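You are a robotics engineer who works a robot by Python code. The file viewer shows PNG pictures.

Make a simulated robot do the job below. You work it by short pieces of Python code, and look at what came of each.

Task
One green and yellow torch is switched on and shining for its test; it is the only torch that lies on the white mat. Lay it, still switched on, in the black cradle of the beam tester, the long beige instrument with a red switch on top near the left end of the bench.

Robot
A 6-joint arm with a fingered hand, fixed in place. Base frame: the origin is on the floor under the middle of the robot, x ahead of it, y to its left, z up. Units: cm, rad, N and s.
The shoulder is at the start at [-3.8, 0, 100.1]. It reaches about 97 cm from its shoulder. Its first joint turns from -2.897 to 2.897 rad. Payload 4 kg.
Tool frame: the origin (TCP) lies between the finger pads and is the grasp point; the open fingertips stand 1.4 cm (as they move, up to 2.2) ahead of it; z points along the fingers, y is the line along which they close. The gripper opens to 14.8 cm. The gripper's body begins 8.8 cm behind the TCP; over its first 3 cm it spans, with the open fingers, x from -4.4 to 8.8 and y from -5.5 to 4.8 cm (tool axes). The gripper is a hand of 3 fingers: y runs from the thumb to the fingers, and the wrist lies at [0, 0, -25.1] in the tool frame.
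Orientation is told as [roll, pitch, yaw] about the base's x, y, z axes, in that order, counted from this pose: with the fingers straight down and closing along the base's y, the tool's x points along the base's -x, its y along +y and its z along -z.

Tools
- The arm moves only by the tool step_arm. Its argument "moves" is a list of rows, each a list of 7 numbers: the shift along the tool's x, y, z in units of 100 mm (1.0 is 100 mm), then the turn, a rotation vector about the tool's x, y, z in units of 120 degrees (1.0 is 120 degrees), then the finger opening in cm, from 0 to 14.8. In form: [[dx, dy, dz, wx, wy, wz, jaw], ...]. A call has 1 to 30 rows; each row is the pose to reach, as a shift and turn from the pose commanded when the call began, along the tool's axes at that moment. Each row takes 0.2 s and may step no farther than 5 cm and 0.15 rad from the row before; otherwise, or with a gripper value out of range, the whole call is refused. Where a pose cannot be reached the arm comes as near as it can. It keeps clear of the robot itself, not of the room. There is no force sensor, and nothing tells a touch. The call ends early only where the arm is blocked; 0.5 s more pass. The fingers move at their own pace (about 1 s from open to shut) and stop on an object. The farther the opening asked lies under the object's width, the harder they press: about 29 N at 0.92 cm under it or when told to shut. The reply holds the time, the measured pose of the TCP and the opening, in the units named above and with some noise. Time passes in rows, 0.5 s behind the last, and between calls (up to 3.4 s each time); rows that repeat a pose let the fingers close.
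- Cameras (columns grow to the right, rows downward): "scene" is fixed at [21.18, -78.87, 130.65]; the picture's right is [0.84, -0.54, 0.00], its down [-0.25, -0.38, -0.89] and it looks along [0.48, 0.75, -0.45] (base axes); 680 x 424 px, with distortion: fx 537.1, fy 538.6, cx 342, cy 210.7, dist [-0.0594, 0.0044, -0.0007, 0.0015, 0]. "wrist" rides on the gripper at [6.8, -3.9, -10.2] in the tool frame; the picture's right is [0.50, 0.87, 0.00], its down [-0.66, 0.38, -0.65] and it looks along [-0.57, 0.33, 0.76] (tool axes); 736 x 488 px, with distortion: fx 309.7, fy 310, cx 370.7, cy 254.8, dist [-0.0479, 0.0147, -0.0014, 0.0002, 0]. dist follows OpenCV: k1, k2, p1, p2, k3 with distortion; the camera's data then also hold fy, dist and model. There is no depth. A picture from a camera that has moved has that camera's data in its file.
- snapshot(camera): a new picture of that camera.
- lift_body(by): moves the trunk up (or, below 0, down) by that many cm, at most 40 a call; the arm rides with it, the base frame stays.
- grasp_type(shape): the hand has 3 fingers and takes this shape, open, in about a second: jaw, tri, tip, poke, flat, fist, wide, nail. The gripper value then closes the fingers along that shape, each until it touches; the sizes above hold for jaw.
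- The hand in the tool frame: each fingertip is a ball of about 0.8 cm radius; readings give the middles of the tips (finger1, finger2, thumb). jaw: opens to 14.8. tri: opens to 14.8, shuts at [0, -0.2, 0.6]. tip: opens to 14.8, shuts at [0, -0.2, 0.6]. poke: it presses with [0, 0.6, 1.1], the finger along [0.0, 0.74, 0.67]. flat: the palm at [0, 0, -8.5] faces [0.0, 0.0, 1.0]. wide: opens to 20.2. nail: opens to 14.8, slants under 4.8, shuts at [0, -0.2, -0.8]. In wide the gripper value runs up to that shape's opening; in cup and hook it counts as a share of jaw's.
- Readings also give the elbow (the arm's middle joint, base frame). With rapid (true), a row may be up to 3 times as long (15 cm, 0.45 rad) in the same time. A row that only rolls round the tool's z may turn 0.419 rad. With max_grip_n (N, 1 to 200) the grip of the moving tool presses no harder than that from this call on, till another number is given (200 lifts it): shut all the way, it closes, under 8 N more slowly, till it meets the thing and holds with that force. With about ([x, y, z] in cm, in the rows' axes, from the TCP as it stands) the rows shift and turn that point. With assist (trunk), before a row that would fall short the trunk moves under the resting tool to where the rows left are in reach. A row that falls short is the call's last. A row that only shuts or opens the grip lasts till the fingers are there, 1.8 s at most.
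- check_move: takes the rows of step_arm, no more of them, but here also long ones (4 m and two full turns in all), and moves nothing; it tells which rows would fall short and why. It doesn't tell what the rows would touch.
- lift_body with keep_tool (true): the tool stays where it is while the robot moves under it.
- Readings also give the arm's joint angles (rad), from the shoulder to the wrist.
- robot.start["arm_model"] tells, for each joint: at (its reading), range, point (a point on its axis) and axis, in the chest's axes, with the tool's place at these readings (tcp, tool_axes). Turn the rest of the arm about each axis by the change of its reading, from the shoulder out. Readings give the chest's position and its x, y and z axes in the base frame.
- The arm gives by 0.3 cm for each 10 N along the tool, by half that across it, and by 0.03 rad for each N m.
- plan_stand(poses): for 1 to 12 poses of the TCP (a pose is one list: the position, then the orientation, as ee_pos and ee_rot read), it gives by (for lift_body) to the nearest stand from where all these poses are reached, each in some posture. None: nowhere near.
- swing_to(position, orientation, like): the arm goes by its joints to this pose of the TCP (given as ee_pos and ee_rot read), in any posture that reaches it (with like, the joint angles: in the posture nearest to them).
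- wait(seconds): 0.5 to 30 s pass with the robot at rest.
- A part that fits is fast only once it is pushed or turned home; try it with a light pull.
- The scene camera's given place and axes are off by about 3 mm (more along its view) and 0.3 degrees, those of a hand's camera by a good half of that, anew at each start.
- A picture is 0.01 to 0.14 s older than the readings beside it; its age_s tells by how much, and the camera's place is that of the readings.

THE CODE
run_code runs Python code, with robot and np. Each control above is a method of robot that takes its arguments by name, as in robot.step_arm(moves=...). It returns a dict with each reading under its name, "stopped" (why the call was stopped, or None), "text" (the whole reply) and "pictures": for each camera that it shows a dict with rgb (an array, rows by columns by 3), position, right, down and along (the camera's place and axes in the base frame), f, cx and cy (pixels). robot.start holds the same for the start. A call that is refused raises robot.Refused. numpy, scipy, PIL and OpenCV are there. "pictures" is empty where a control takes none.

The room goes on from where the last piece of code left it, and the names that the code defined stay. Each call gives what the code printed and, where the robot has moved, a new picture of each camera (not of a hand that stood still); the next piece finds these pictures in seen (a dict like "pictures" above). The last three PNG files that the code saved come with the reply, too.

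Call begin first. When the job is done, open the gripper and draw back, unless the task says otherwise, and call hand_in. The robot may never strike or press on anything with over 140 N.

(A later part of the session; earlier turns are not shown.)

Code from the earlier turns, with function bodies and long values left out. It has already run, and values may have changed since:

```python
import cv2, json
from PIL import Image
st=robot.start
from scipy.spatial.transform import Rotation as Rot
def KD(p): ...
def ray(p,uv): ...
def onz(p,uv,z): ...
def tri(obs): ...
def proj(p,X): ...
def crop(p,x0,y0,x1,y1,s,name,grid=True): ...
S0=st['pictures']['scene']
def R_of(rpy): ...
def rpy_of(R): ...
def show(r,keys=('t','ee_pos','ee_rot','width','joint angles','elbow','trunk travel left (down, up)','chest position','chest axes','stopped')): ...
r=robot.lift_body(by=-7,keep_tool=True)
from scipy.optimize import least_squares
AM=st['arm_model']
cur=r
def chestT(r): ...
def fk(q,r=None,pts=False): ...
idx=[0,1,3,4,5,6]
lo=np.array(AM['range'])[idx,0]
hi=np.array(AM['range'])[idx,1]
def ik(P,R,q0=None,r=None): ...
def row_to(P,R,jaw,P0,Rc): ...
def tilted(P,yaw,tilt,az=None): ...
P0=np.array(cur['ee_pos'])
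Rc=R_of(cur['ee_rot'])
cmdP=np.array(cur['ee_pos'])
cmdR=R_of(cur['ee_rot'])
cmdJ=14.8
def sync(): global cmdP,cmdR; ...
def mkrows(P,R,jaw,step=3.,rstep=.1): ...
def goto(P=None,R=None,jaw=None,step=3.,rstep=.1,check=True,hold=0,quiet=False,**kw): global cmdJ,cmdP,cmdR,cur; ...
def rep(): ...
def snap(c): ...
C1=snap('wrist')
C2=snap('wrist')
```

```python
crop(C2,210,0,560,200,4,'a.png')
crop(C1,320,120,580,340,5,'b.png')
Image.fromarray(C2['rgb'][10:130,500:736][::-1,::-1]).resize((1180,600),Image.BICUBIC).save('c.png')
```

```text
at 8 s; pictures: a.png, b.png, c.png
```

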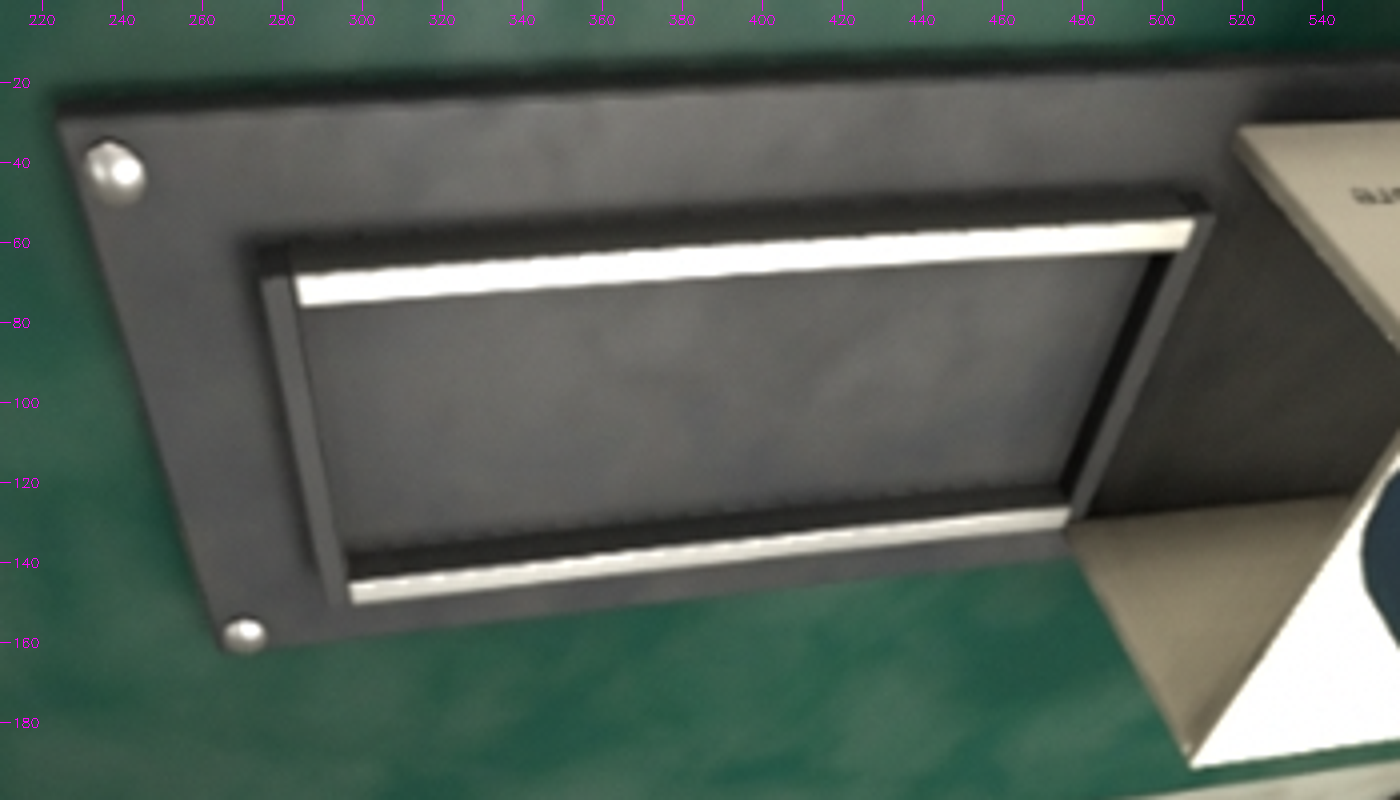

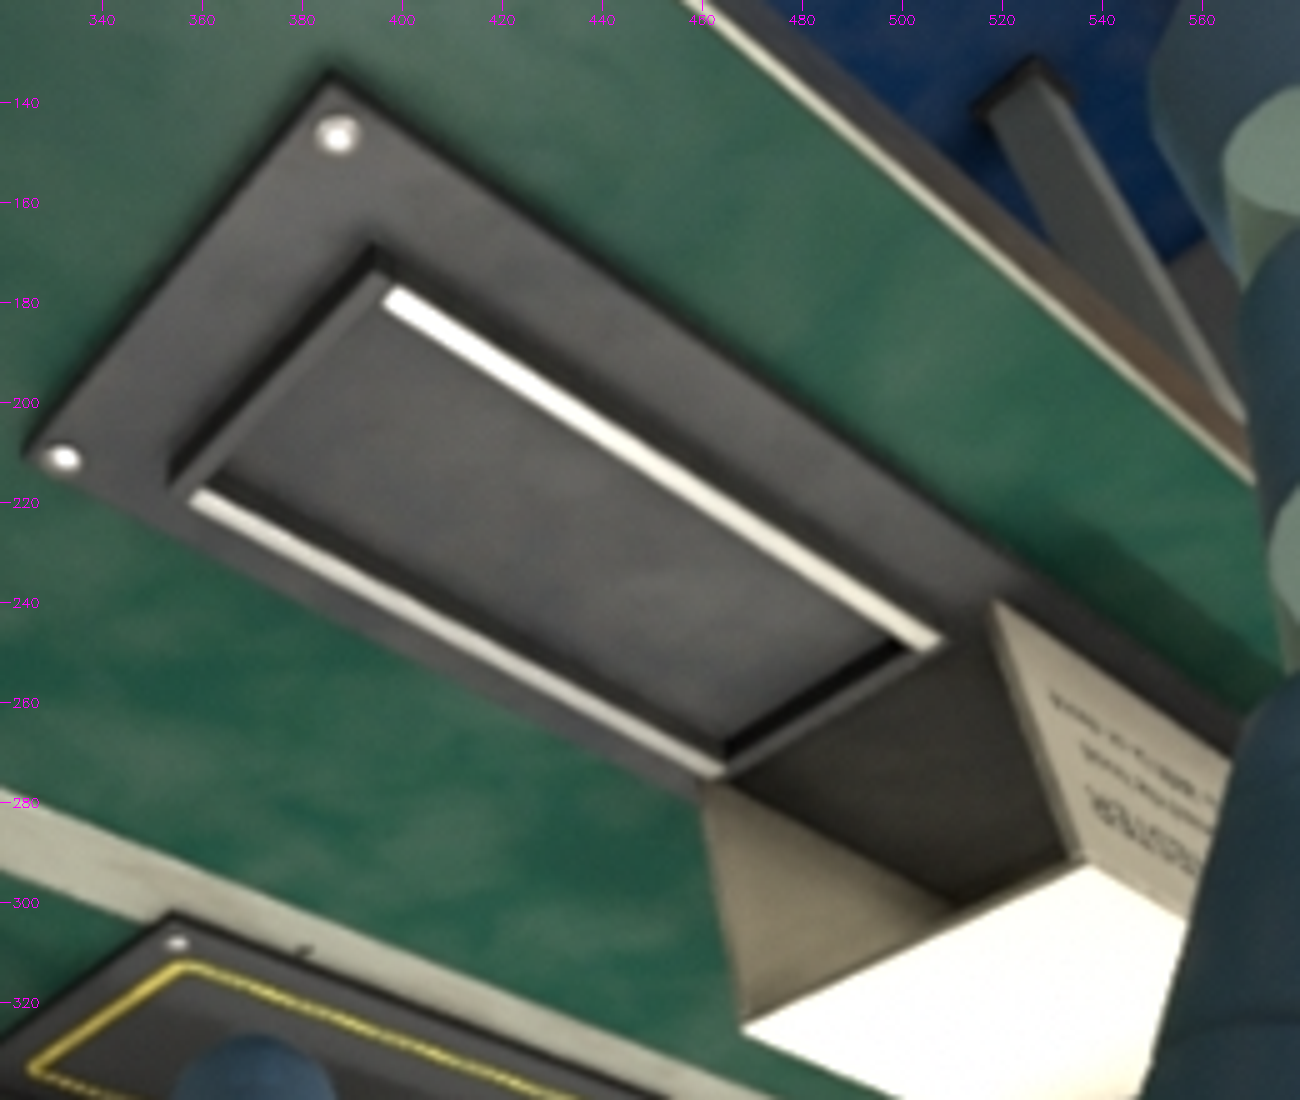

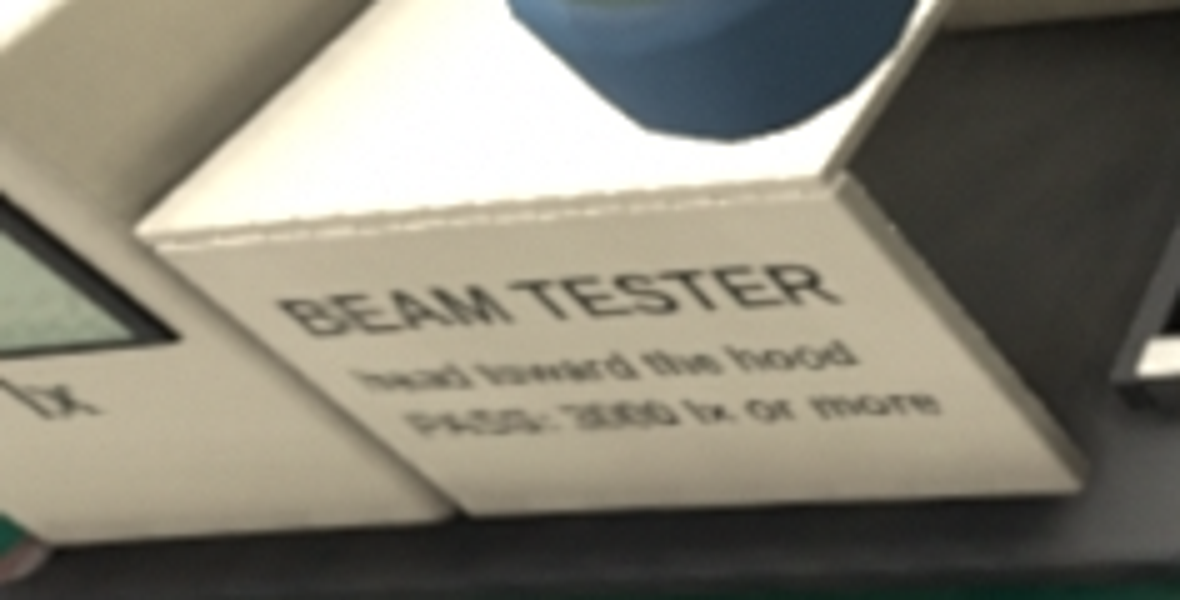

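```python
def cp(x0,y0,s): return lambda X,Y:(x0+X/s-.5,y0+Y/s-.5)
a=cp(210,0,4);b=cp(320,120,5);s=cp(130,70,6)
feat={'screw1':(a(115,172),b(338,135),s(550,731)),'screw2':(a(243,635),b(63,458),s(785,671)),
'rA0':(a(298,290),b(390,293),s(563,677)),'rB0':(a(352,592),b(195,495),s(719,641)),
'rA1':(a(1191,232),b(931,645),s(413,545)),'rB1':(a(1066,516),b(718,773),s(560,513)),
'hoodA_bot':(a(1238,128),b(995,600),s(382,563)),'hoodB_top':(a(1192,768),b(741,1029),s(570,356)),'hoodA_top':((569.5,93.5),b(1088,862),s(362,396))}
F={}
for k,(pa,pb,ps) in feat.items():
    X,e=tri([(C2,pa),(C1,pb),(S0,ps)]);X2,e2=tri([(C2,pa),(C1,pb)]);F[k]=X
    print(k,X,e,'|',X2,e2)
print('inner floor corner',tri([(C2,a(1062,487)),(C1,b(724,738))]), tri([(C2,a(350,553)),(C1,b(222,470))]))
```

```text
screw1 [60.55 35.72 76.08] [0.06, 0.13, 0.18] | [60.67 35.71 76.03] [0.03, 0.03]
screw2 [70.82 35.65 76.19] [0.03, 0.05, 0.04] | [70.95 35.66 76.06] [0.02, 0.02]
rA0 [62.23 38.34 77.05] [0.04, 0.13, 0.15] | [62.39 38.36 76.92] [0.05, 0.05]
rB0 [69.16 38.32 77.03] [0.05, 0.14, 0.13] | [69.42 38.37 76.82] [0.06, 0.06]
rA1 [62.13 55.84 77.12] [0.06, 0.28, 0.32] | [62.55 56.25 76.71] [0.1, 0.1]
rB1 [68.98 55.63 77.23] [0.07, 0.21, 0.18] | [69.57 56.19 76.68] [0.08, 0.08]
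hoodA_bot [60.72 56.66 76.23] [0.02, 0.17, 0.19] | [60.82 56.67 76.23] [0.08, 0.08]
hoodB_top [70.45 56.46 84.2 ] [0.09, 0.17, 0.1] | [71.19 57.2  83.68] [0.01, 0.01]
hoodA_top [60.6  56.17 84.27] [0.05, 0.17, 0.12] | [60.92 56.66 83.91] [0.08, 0.08]
inner floor corner (array([69.41, 56.45, 75.59]), [0.07, 0.07]) (array([68.48, 38.48, 76.7 ]), [0.08, 0.08])
at 8 s; pictures: none, as the robot has not moved
```

```python
goto([56,15,99],tilted([56,15,99],0.0,20))
goto([58,-15,99],tilted([58,-15,99],0.0,25))
goto([63,-36,94],tilted([63,-36,94],0.445,30))
T1=snap('wrist')
```

```text
t 10.2 pos [56.06, 14.91, 98.85] err [ 0.06 -0.09 -0.15] rerr [-0.   0.  -0.2] w 14.76 q [-0.318, 0.101, 0.0, 1.272, -0.099, 1.185, -1.25] tips [[7.14, 4.09, 0.62], [-7.07, 4.09, 0.67], [0.04, -8.31, 0.55]] trunk [-1.0, 30.7]
t 12.9 pos [57.97, -14.85, 98.8] err [-0.03  0.15 -0.2 ] rerr [ 0.1  0.1 -0.1] w 14.76 q [0.311, 0.096, 0.0, 1.3, 0.105, 1.077, -1.885] tips [[7.14, 4.09, 0.62], [-7.07, 4.09, 0.67], [0.04, -8.31, 0.55]] trunk [-1.0, 30.7]
t 14.9 pos [62.79, -36.13, 93.69] err [-0.21 -0.13 -0.31] rerr [ 0.2 -0.1 -0.1] w 14.76 q [0.595, 0.468, 0.0, 0.923, 0.183, 1.026, -2.609] tips [[7.14, 4.09, 0.62], [-7.07, 4.09, 0.67], [0.04, -8.31, 0.55]] trunk [-1.0, 30.7]
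at 15 s; pictures: scene, wrist
```

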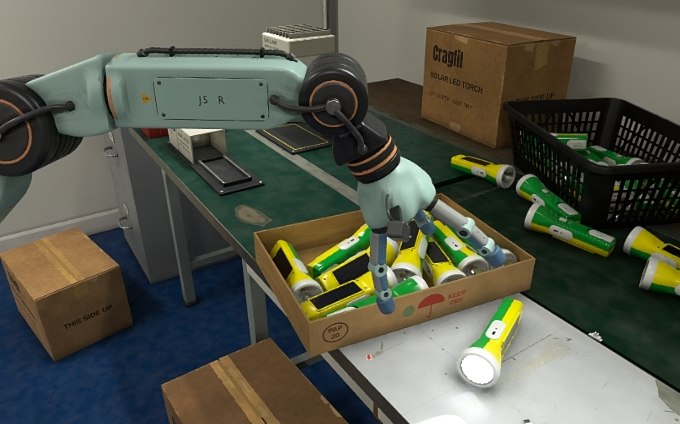

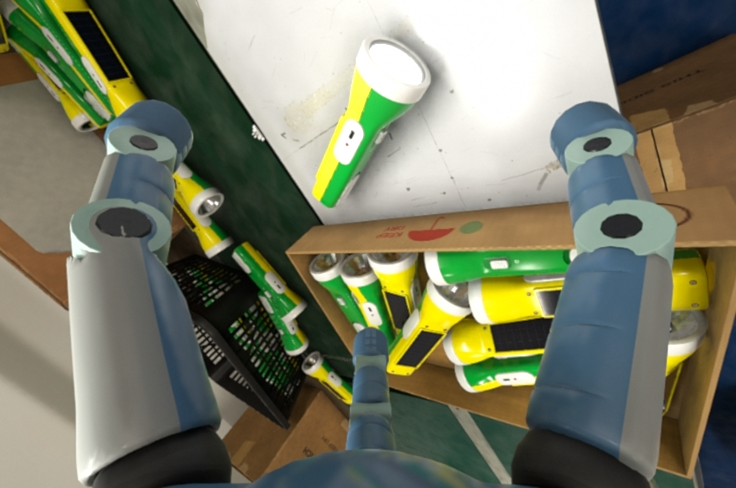

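```python
P=[67,-40,92]
goto(P,tilted(P,-0.9,36))
T2=snap('wrist')
goto(P,tilted(P,-2.0,36),rstep=.14)
T3=snap('wrist')
goto(P,tilted(P,-2.7,36),rstep=.14)
T4=snap('wrist')
Image.fromarray(T2['rgb']).save('a.png');Image.fromarray(T3['rgb']).save('b.png')
```

```text
t 18.0 pos [67.01, -39.96, 91.96] err [ 0.01  0.04 -0.04] rerr [ 0.1 -0.1 -0.1] w 14.76 q [0.602, 0.607, 0.0, 0.764, 0.187, 0.939, -1.274] tips [[7.14, 4.09, 0.62], [-7.07, 4.09, 0.67], [0.04, -8.31, 0.55]] trunk [-1.0, 30.7]
t 20.1 pos [66.9, -40.09, 92.03] err [-0.1  -0.09  0.03] rerr [-0.2 -0.  -0. ] w 14.76 q [0.602, 0.599, 0.0, 0.78, 0.182, 0.929, -0.175] tips [[7.14, 4.09, 0.62], [-7.07, 4.09, 0.67], [0.04, -8.31, 0.55]] trunk [-1.0, 30.7]
t 21.7 pos [67.03, -40.07, 91.9] err [ 0.03 -0.07 -0.1 ] rerr [-0.3  0.  -0.4] w 14.76 q [0.6, 0.604, 0.0, 0.771, 0.178, 0.934, 0.531] tips [[7.14, 4.09, 0.62], [-7.07, 4.09, 0.67], [0.04, -8.31, 0.55]] trunk [-1.0, 30.7]
at 22 s; pictures: scene, wrist, a.png, b.png
```

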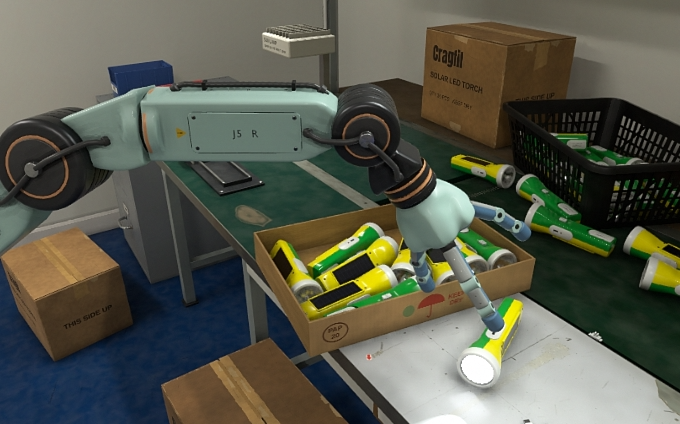

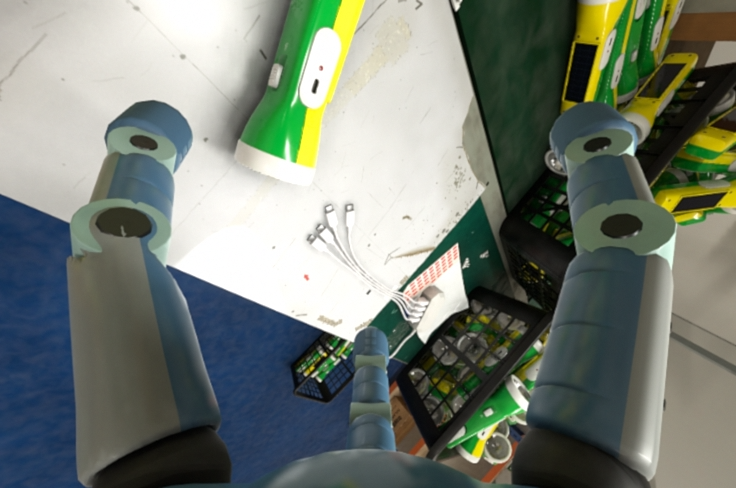

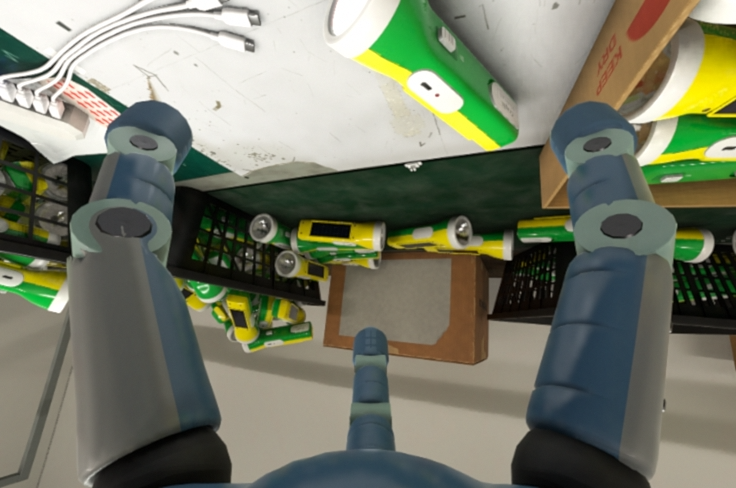

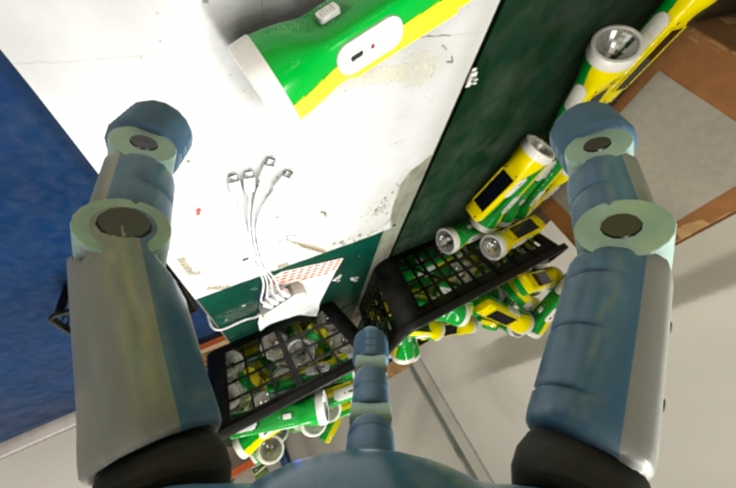

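```python
P=[67,-39,92]
goto(P,tilted(P,-3.4,36),rstep=.14)
T5=snap('wrist')
goto(P,tilted(P,-4.1,36),rstep=.14)
T6=snap('wrist')
Image.fromarray(T5['rgb']).save('a.png')
crop(T1,290,20,450,220,6,'b.png')
crop(T2,310,0,540,170,5,'c.png')
```

```text
t 23.4 pos [67.0, -38.96, 91.89] err [ 0.    0.04 -0.11] rerr [-0.1  0.3 -0.3] w 14.76 q [0.588, 0.586, 0.0, 0.799, 0.176, 0.927, 1.239] tips [[7.14, 4.09, 0.62], [-7.07, 4.09, 0.67], [0.04, -8.31, 0.55]] trunk [-1.0, 30.7]
t 24.8 pos [67.01, -39.08, 91.96] err [ 0.01 -0.08 -0.04] rerr [-0.1 -0.2 -0. ] w 14.76 q [0.593, 0.578, 0.0, 0.817, 0.188, 0.913, 1.929] tips [[7.14, 4.09, 0.62], [-7.07, 4.09, 0.67], [0.04, -8.31, 0.55]] trunk [-1.0, 30.7]
at 25 s; pictures: scene, wrist, a.png, b.png, c.png
```

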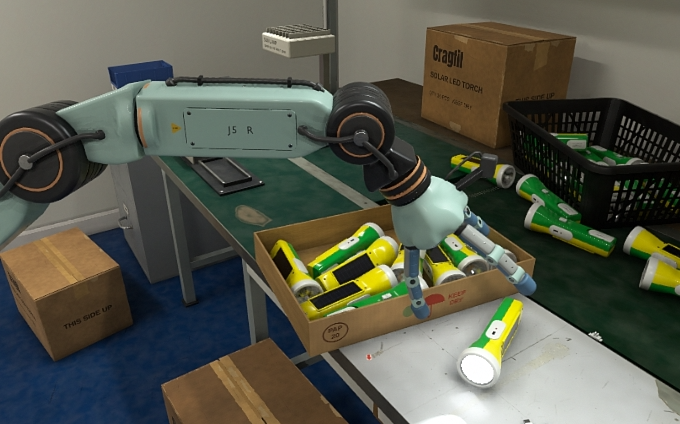

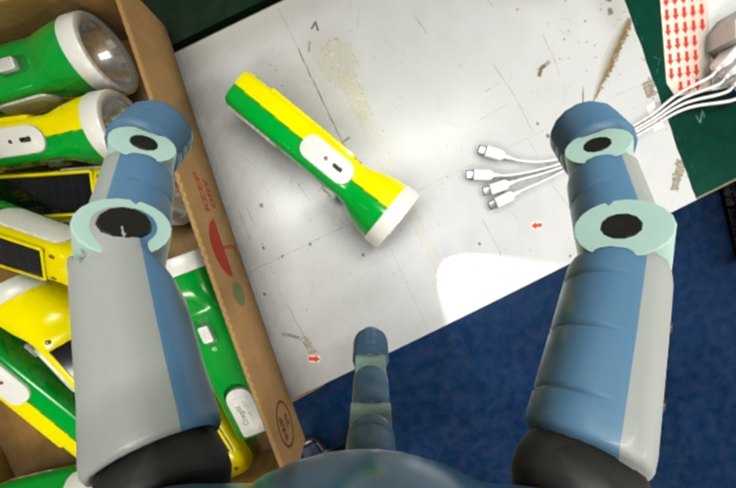

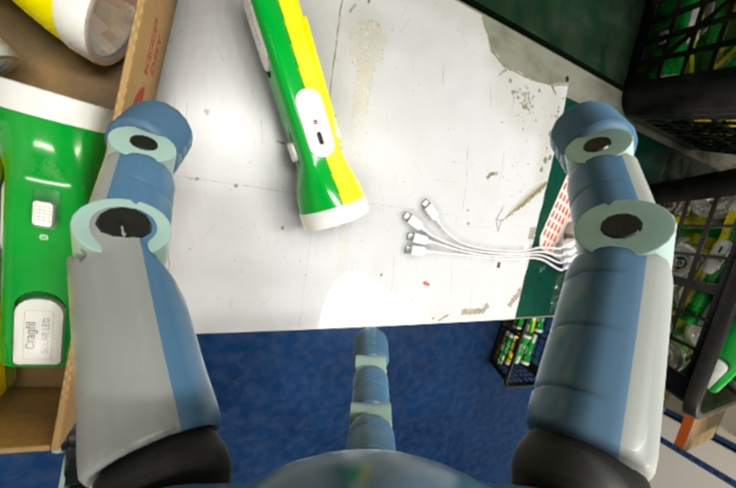

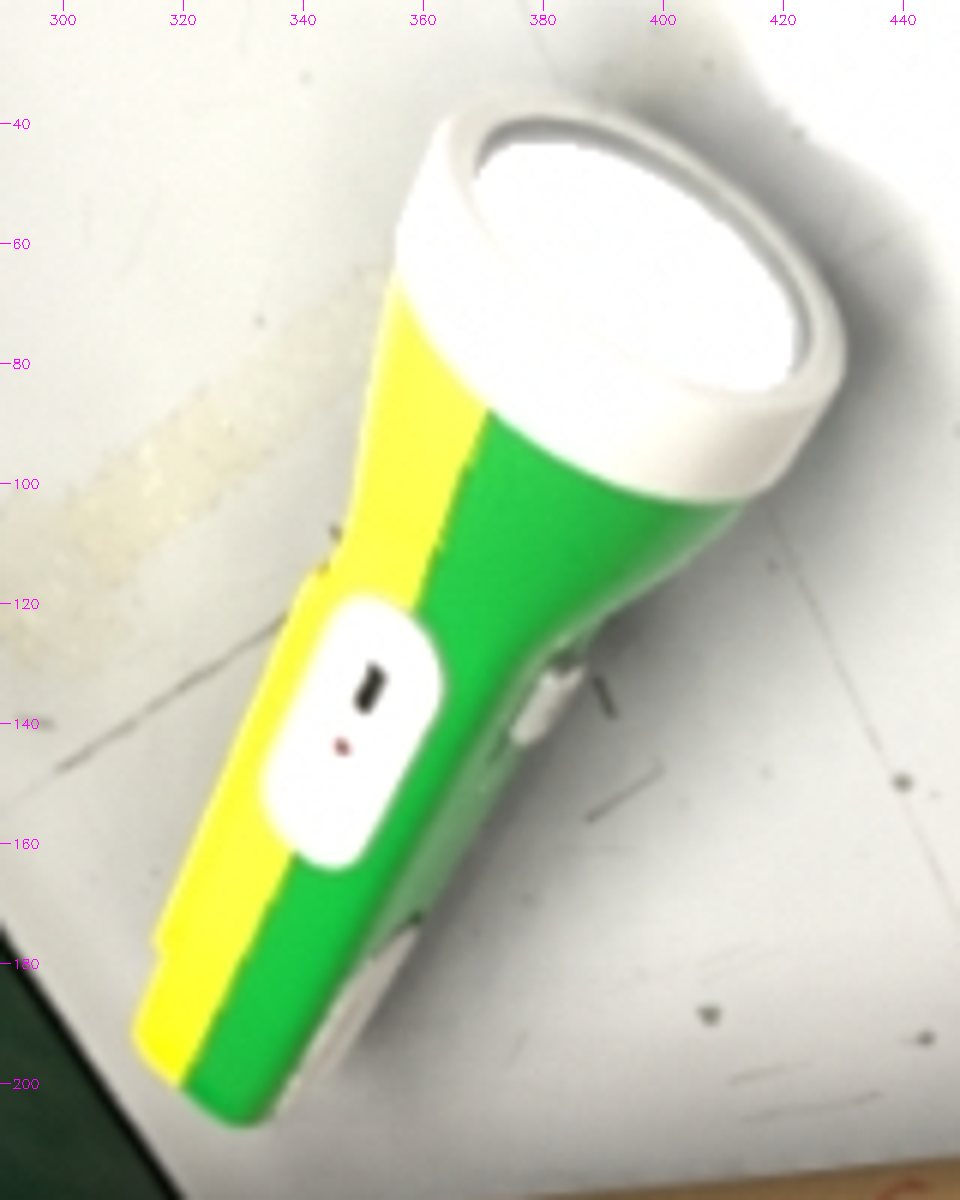

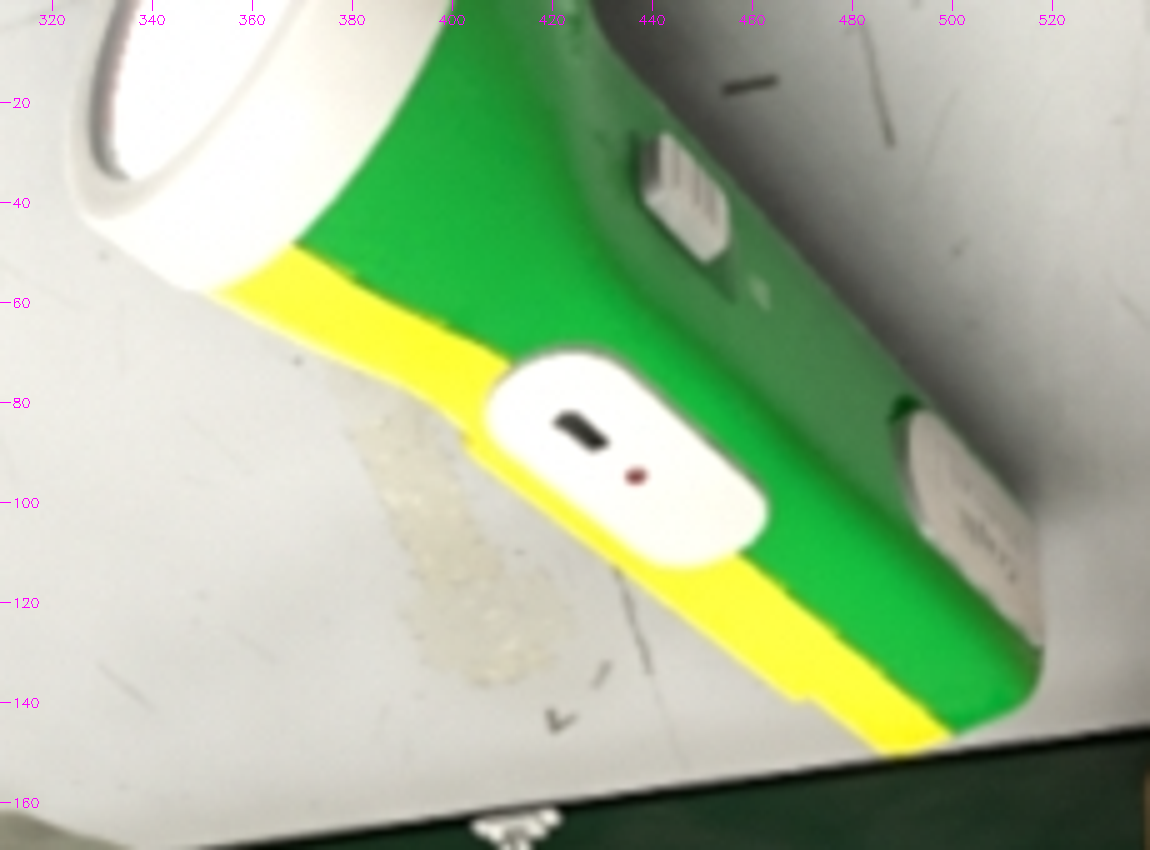

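```python
crop(T6,210,55,440,265,5,'a.png')
crop(T5,225,0,395,245,5,'b.png')
crop(T4,215,0,385,200,5,'c.png')
```

```text
at 25 s; pictures: a.png, b.png, c.png
```

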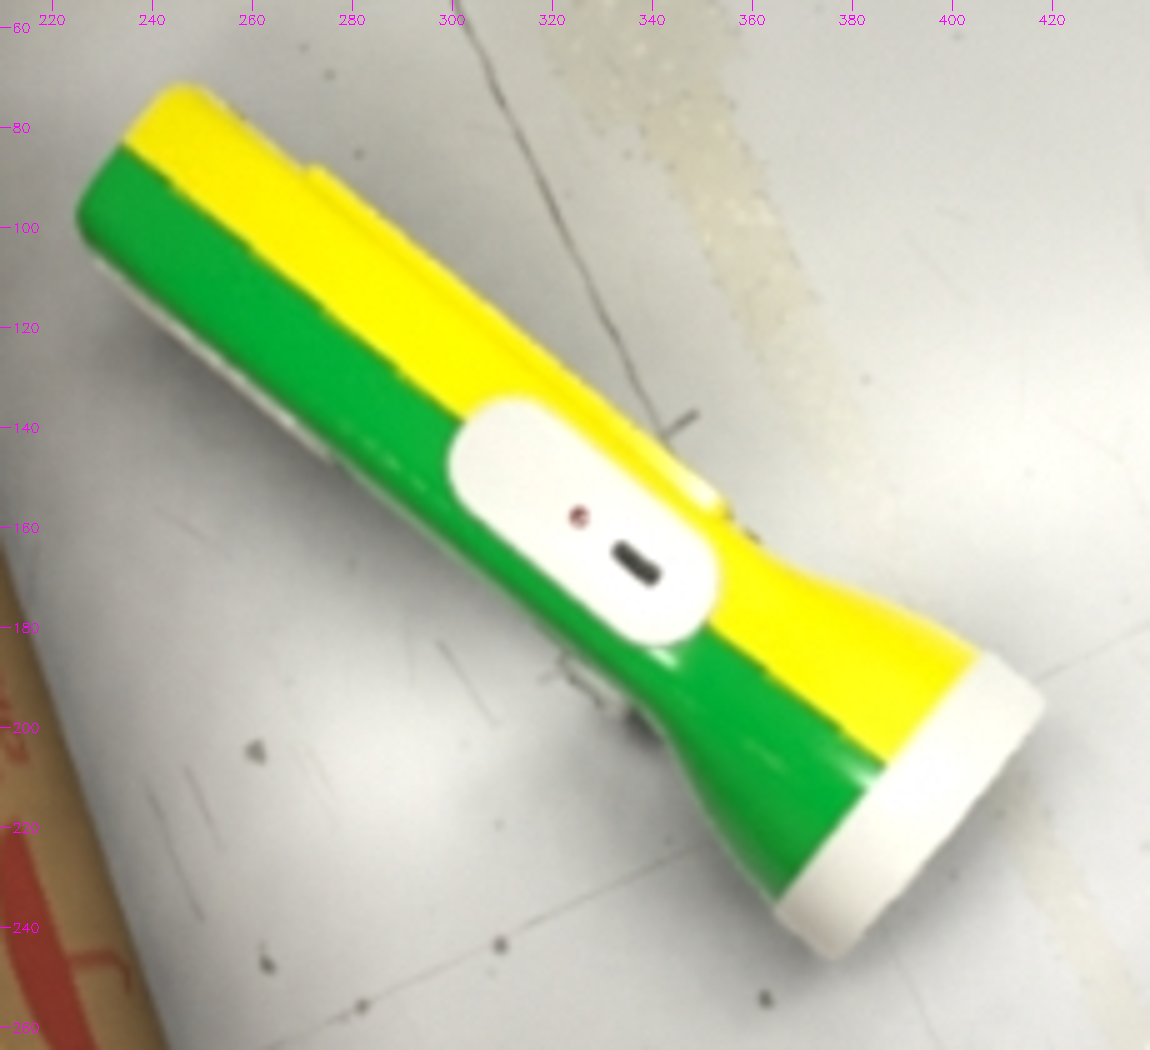

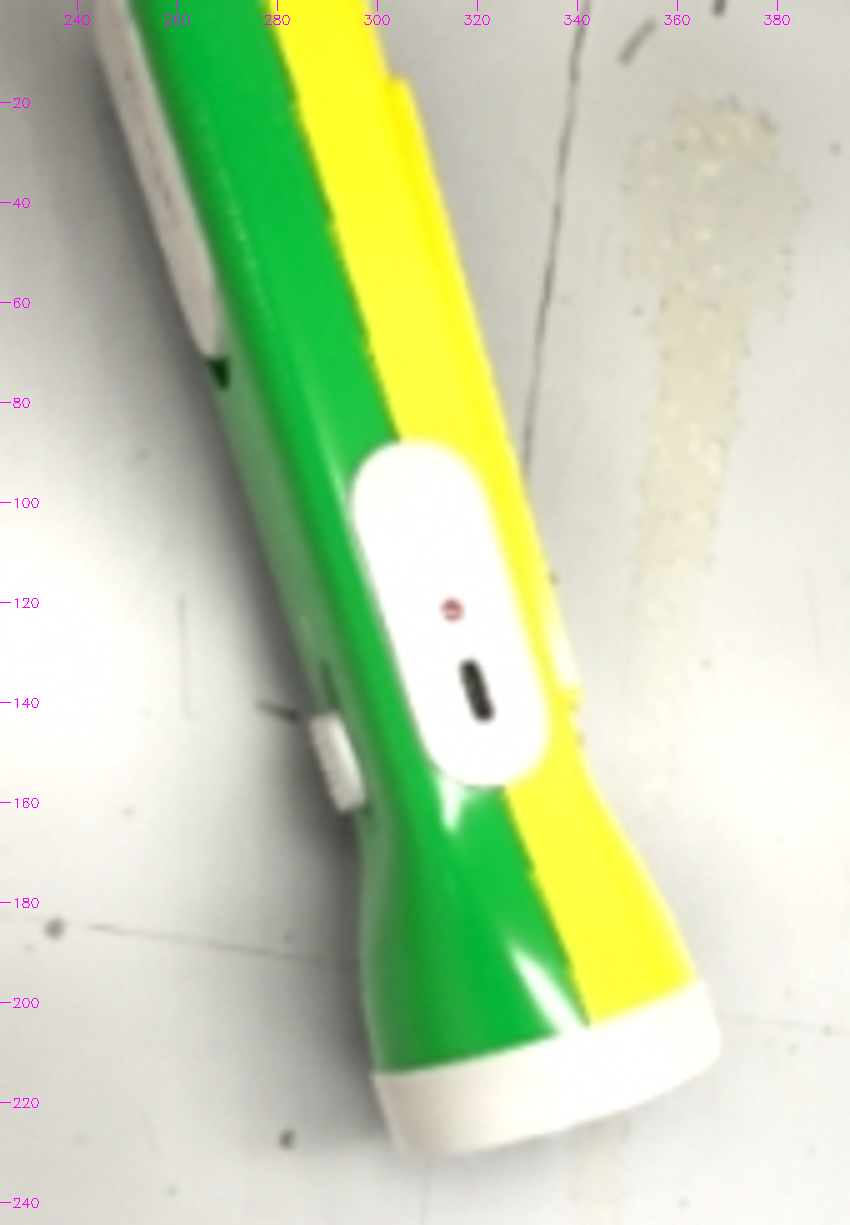

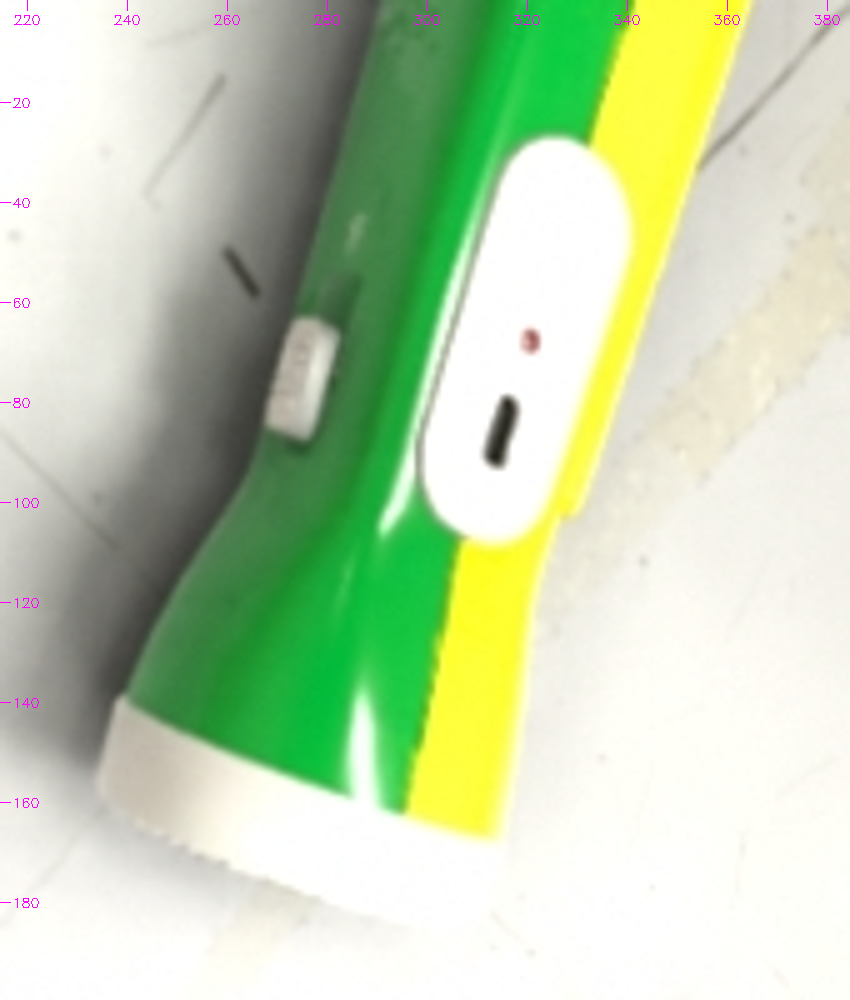

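```python
t6=cp(210,55,5);t5=cp(225,0,5);t4=cp(215,0,5);t1=cp(290,20,6);t2=cp(310,0,5);s2=cp(400,270,6)
TF={}
for k,o in {
'led':[(T6,t6(579,517)),(T5,t5(452,610)),(T4,t4(531,341)),(T1,t1(342,747)),(T2,t2(636,476)),(S0,s2(578,351))],
'seamhead':[(T6,t6(887,765)),(T5,t5(590,1025)),(T4,t4(405,813)),(T1,t1(489,409)),(T2,t2(294,243)),(S0,s2(498,470))],
'seamtail':[(T6,t6(123,146)),(T1,t1(182,1085)),(T2,t2(953,736)),(S0,s2(683,177))],
'plate_head':[(T6,t6(706,624)),(T5,t5(503,786)),(T4,t4(462,537)),(T1,t1(415,610)),(T2,t2(511,364))],
'plate_tail':[(T6,t6(465,420)),(T5,t5(401,440)),(T4,t4(588,147)),(T1,t1(295,852)),(T2,t2(737,553))],
'slider':[(T5,t5(325,764)),(T4,t4(290,376)),(T1,t1(552,706)),(T2,t2(692,192))],
'matdot':[(T6,t6(255,752)),(T1,t1(709,1015))],
'matdot2':[(T6,t6(500,945)),(T5,t5(54,929)),(T1,t1(903,782))],
'lampfront':[(T5,t5(205,355)),(T2,t2(915,412)),(T1,t1(415,930))],
'solar_tail':[(T6,t6(315,165)),(T5,t5(403,77)),(T1,t1(155,943)),(T2,t2(793,702))],
'solar_head':[(T6,t6(728,503)),(T5,t5(583,695)),(T4,t4(578,515)),(T2,t2(468,452))],
}.items():
    X,e=tri(o);TF[k]=X;print(k,X,e)
d=TF['seamtail']-TF['seamhead'];print(np.degrees(np.arctan2(d[1],d[0])),np.linalg.norm(d))
for z in (77.8,78):
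  A=onz(T6,t6(1047,703),z);B=onz(T6,t6(833,962),z);print('rim front',A,B,np.linalg.norm(A-B),(A+B)/2)
  A=onz(T6,t6(987,648),z);B=onz(T6,t6(773,912),z);print('rim back',A,B,np.linalg.norm(A-B),(A+B)/2)
for n,uv in [('tray top',(136,10)),('tray top2',(280,465))]: print(n,onz(T6,uv,82))
for n,uv in [('tray bot',(175,52)),('tray bot2',(293,400))]: print(n,onz(T6,uv,75.3))
```

```text
led [ 73.58 -38.96  79.78] [0.07, 0.1, 0.1, 0.12, 0.06, 0.22]
seamhead [ 67.94 -41.56  80.69] [0.06, 0.13, 0.09, 0.14, 0.07, 0.24]
seamtail [ 82.1  -35.06  79.14] [0.12, 0.07, 0.05, 0.1]
plate_head [ 71.17 -40.    79.76] [0.02, 0.02, 0.05, 0.1, 0.05]
plate_tail [ 75.65 -37.92  79.66] [0.06, 0.03, 0.08, 0.13, 0.07]
slider [ 71.23 -37.75  77.78] [0.1, 0.07, 0.2, 0.09]
matdot [ 73.32 -31.67  75.42] [0.04, 0.04]
matdot2 [ 68.12 -34.07  75.28] [0.03, 0.09, 0.07]
lampfront [ 76.98 -35.44  76.68] [0.05, 0.1, 0.14]
solar_tail [ 80.56 -37.6   78.99] [0.05, 0.08, 0.11, 0.05]
solar_head [ 72.79 -41.17  79.37] [0.02, 0.01, 0.02, 0.02]
24.67433784586097 15.658797901603945
rim front [ 67.7  -44.86  77.8 ] [ 65.27 -39.56  77.8 ] 5.835945721606597 [ 66.49 -42.21  77.8 ]
rim back [ 69.   -44.32  77.8 ] [ 66.51 -38.99  77.8 ] 5.875975906214476 [ 67.76 -41.66  77.8 ]
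rim front [ 67.7  -44.82  78.  ] [ 65.29 -39.55  78.  ] 5.7926844486517695 [ 66.49 -42.18  78.  ]
rim back [ 68.99 -44.28  78.  ] [ 66.52 -38.99  78.  ] 5.832417893566472 [ 67.76 -41.63  78.  ]
tray top [ 87.69 -31.54  82.  ]
tray top2 [ 53.36 -25.07  82.  ]
tray bot [ 88.98 -30.88  75.3 ]
tray bot2 [ 54.94 -25.55  75.3 ]
at 25 s; pictures: none, as the robot has not moved
```

```python
P=[66,-39,92]
goto(P,tilted(P,-2.71,36),rstep=.14)
pics=[]
for j in [10,7.5,5.2,3,0.5]:
    goto(jaw=j,hold=1)
    if j in (7.5,5.2): pics.append((snap('scene'),snap('wrist')))
goto(jaw=7.5,hold=1)
crop(pics[1][0],370,150,540,330,6,'a.png')
Image.fromarray(pics[1][1]['rgb']).save('b.png')
```

```text
t 27.2 pos [65.93, -39.05, 91.92] err [-0.07 -0.05 -0.08] rerr [0.  0.1 0.1] w 14.76 q [0.6, 0.541, 0.0, 0.887, 0.195, 0.887, 0.524] tips [[7.14, 4.09, 0.62], [-7.07, 4.09, 0.67], [0.04, -8.31, 0.55]] trunk [-1.0, 30.7]
t 29.1 pos [65.84, -39.03, 91.75] err [-0.16 -0.03 -0.25] rerr [ 0.3  0.1 -0.1] w 9.8 q [0.6, 0.541, 0.0, 0.887, 0.195, 0.887, 0.525] tips [[4.96, 2.84, 0.62], [-5.06, 2.95, 0.64], [0.04, -5.82, 0.65]] trunk [-1.0, 30.7]
t 30.5 pos [65.85, -39.02, 91.75] err [-0.15 -0.02 -0.25] rerr [ 0.3  0.1 -0.1] w 7.46 q [0.6, 0.541, 0.0, 0.887, 0.195, 0.887, 0.525] tips [[3.92, 2.34, 0.57], [-3.94, 2.34, 0.61], [0.03, -4.44, 0.55]] trunk [-1.0, 30.7]
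t 31.8 pos [65.84, -39.03, 91.75] err [-0.16 -0.03 -0.25] rerr [ 0.3  0.1 -0.1] w 5.08 q [0.6, 0.541, 0.0, 0.887, 0.195, 0.887, 0.525] tips [[2.89, 1.66, 0.51], [-2.89, 1.68, 0.63], [-0.03, -3.35, 0.64]] trunk [-1.0, 30.7]
t 33.0 pos [65.84, -39.03, 91.75] err [-0.16 -0.03 -0.25] rerr [ 0.3  0.1 -0.1] w 2.86 q [0.6, 0.541, 0.0, 0.887, 0.195, 0.887, 0.525] tips [[1.86, 1.03, 0.55], [-1.93, 1.09, 0.58], [-0.03, -2.23, 0.61]] trunk [-1.0, 30.7]
t 34.3 pos [65.85, -39.02, 91.75] err [-0.15 -0.02 -0.25] rerr [ 0.3  0.1 -0.1] w 0.4 q [0.6, 0.541, 0.0, 0.887, 0.195, 0.887, 0.525] tips [[0.96, 0.55, 0.55], [-0.91, 0.47, 0.61], [-0.07, -1.04, 0.62]] trunk [-1.0, 30.7]
t 35.5 pos [65.84, -39.03, 91.75] err [-0.16 -0.03 -0.25] rerr [ 0.3  0.1 -0.1] w 7.37 q [0.6, 0.541, 0.0, 0.887, 0.195, 0.887, 0.525] tips [[4.04, 2.31, 0.56], [-3.86, 2.21, 0.65], [0.02, -4.51, 0.58]] trunk [-1.0, 30.7]
at 36 s; pictures: scene, wrist, a.png, b.png
```

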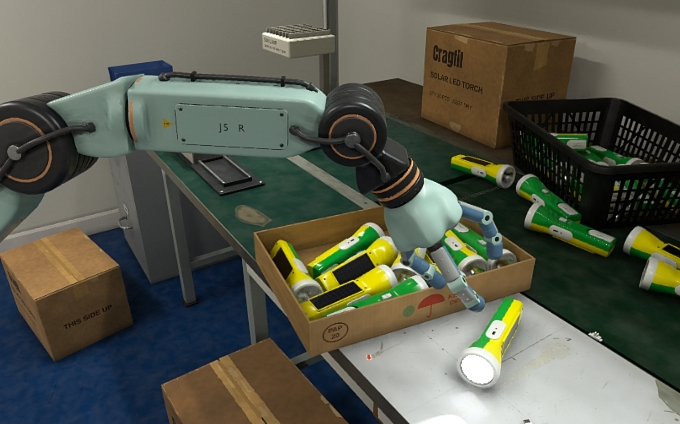

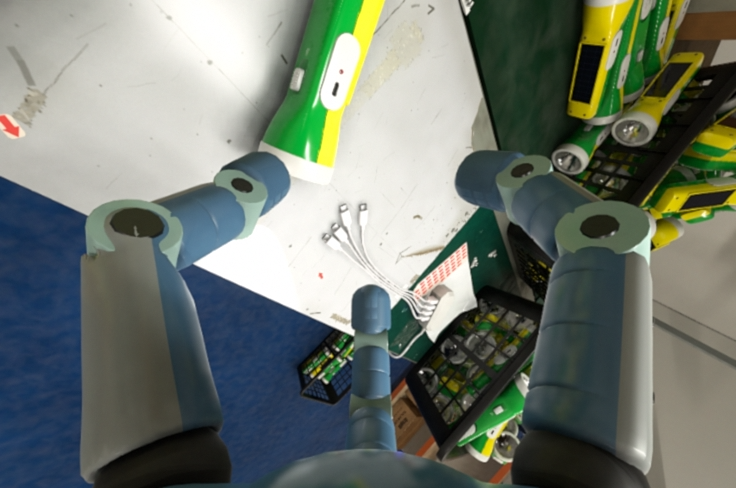

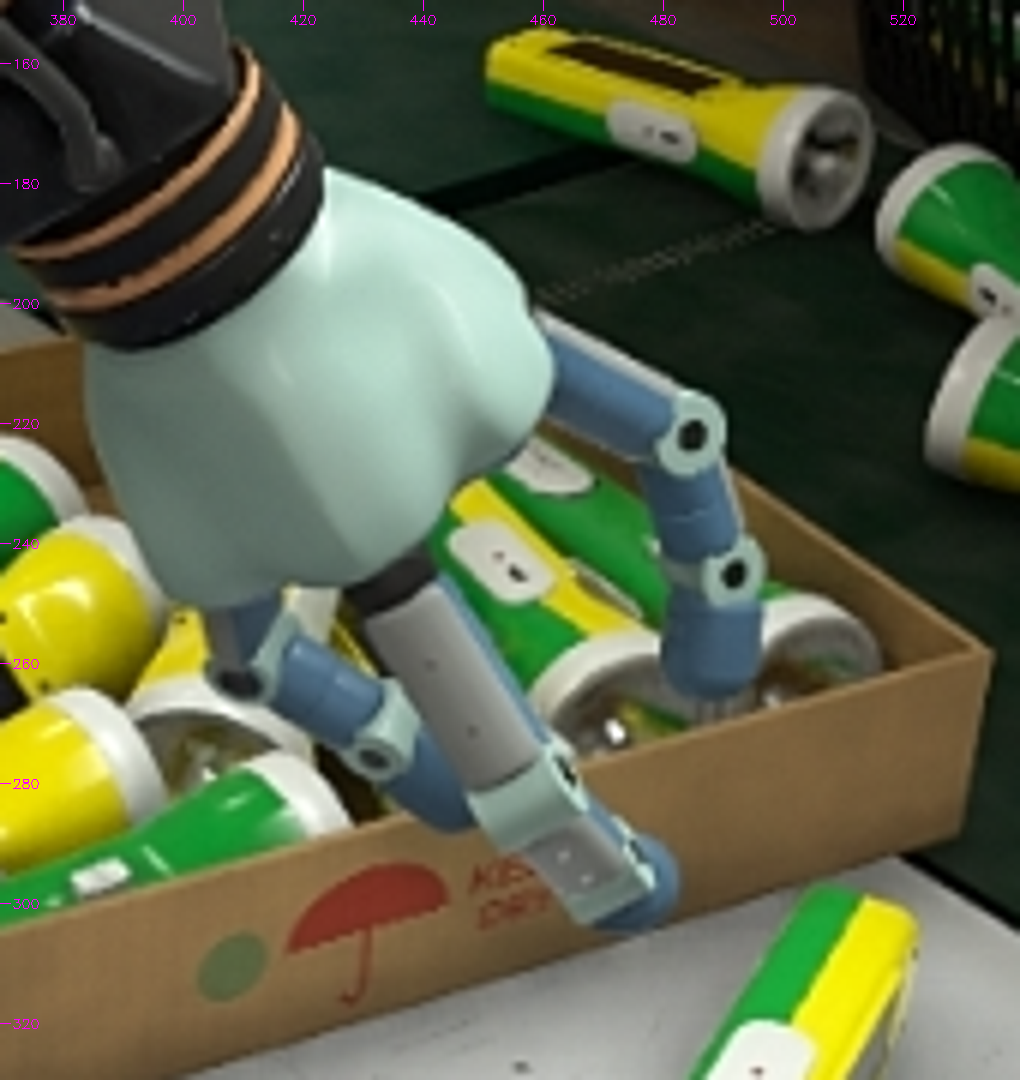

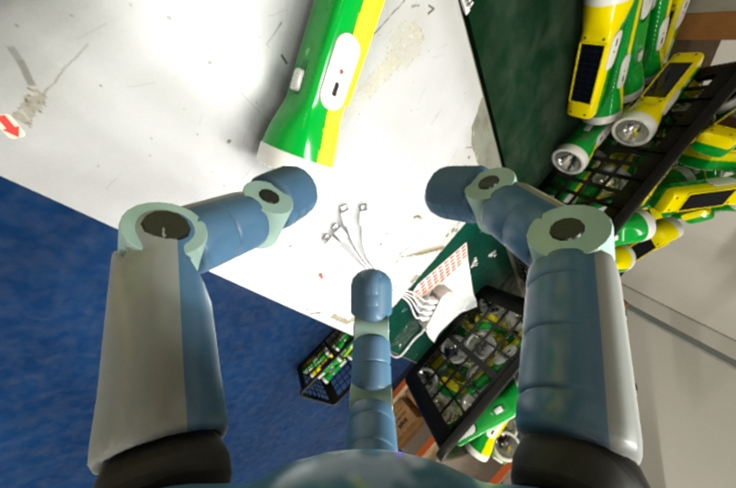

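```python
def tframe(Fp,head_az,pitch=2.6,roll=0):
    # columns: t (towards tail), g (green side), u (up)
    t=-np.array([np.cos(np.radians(head_az)),np.sin(np.radians(head_az)),0]);u=np.array([0,0,1.]);g=np.cross(u,t)
    M=np.stack([t,g,u],1)@Rot.from_euler('y',pitch,degrees=True).as_matrix()@Rot.from_euler('x',roll,degrees=True).as_matrix()
    return np.array(Fp,float),M
def ring(s,a,b,n):
    th=np.linspace(0,2*np.pi,41);c,sn=np.cos(th),np.sin(th)
    return np.stack([np.full(41,s),a*np.sign(c)*abs(c)**(2/n),b*np.sign(sn)*abs(sn)**(2/n)],1)
SECS=[(0,2.8,2.8,2),(1.4,2.85,2.85,2),(3.2,2.3,2.35,2.3),(5,1.7,1.95,3.5),(11,1.6,1.9,4),(17.15,1.5,1.8,4)]
def overlay(p,fr,box,s,name,extra=[]):
    x0,y0,x1,y1=box
    a=np.array(Image.fromarray(p['rgb'][y0:y1,x0:x1]).resize(((x1-x0)*s,(y1-y0)*s),Image.BICUBIC)).copy()
    def dr(X,col):
        uv=(proj(p,X)-[x0,y0]+.5)*s;cv2.polylines(a,[uv.astype(np.int32)],False,col,1,cv2.LINE_AA)
    if fr is not None:
        for sec in SECS: dr(fr[0]+ring(*sec)@fr[1].T,(255,0,0))
    for X in extra: dr(np.array(X),(255,0,255))
    if name: Image.fromarray(a).save(name)
    return a
fr=tframe([66.5,-42.2,78.08],-155.3)
overlay(T6,fr,(210,55,440,265),4,'a.png');overlay(T2,fr,(310,0,540,170),5,'b.png');overlay(S0,fr,(440,285,540,400),8,'c.png')
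for k,X in TF.items(): print(k,fr[1].T@(X-fr[0]))
print('edge',onz(C1,(313,0),75.2),onz(C1,(570,216),75.2))
```

```text
led [ 7.7  -0.01  2.05]
seamhead [ 1.45 -0.02  2.68]
seamtail [17.09 -0.03  1.83]
plate_head [5.08 0.04 1.92]
plate_tail [10.02  0.07  2.04]
slider [ 6.17  2.07 -0.02]
matdot [10.71  6.71 -2.18]
matdot2 [ 4.99  6.71 -2.58]
lampfront [12.4   1.77 -0.83]
solar_tail [14.64 -1.69  1.58]
solar_head [ 6.08 -1.69  1.57]
edge [55.05 24.7  75.2 ] [55.17 59.24 75.2 ]
at 36 s; pictures: a.png, b.png, c.png
```

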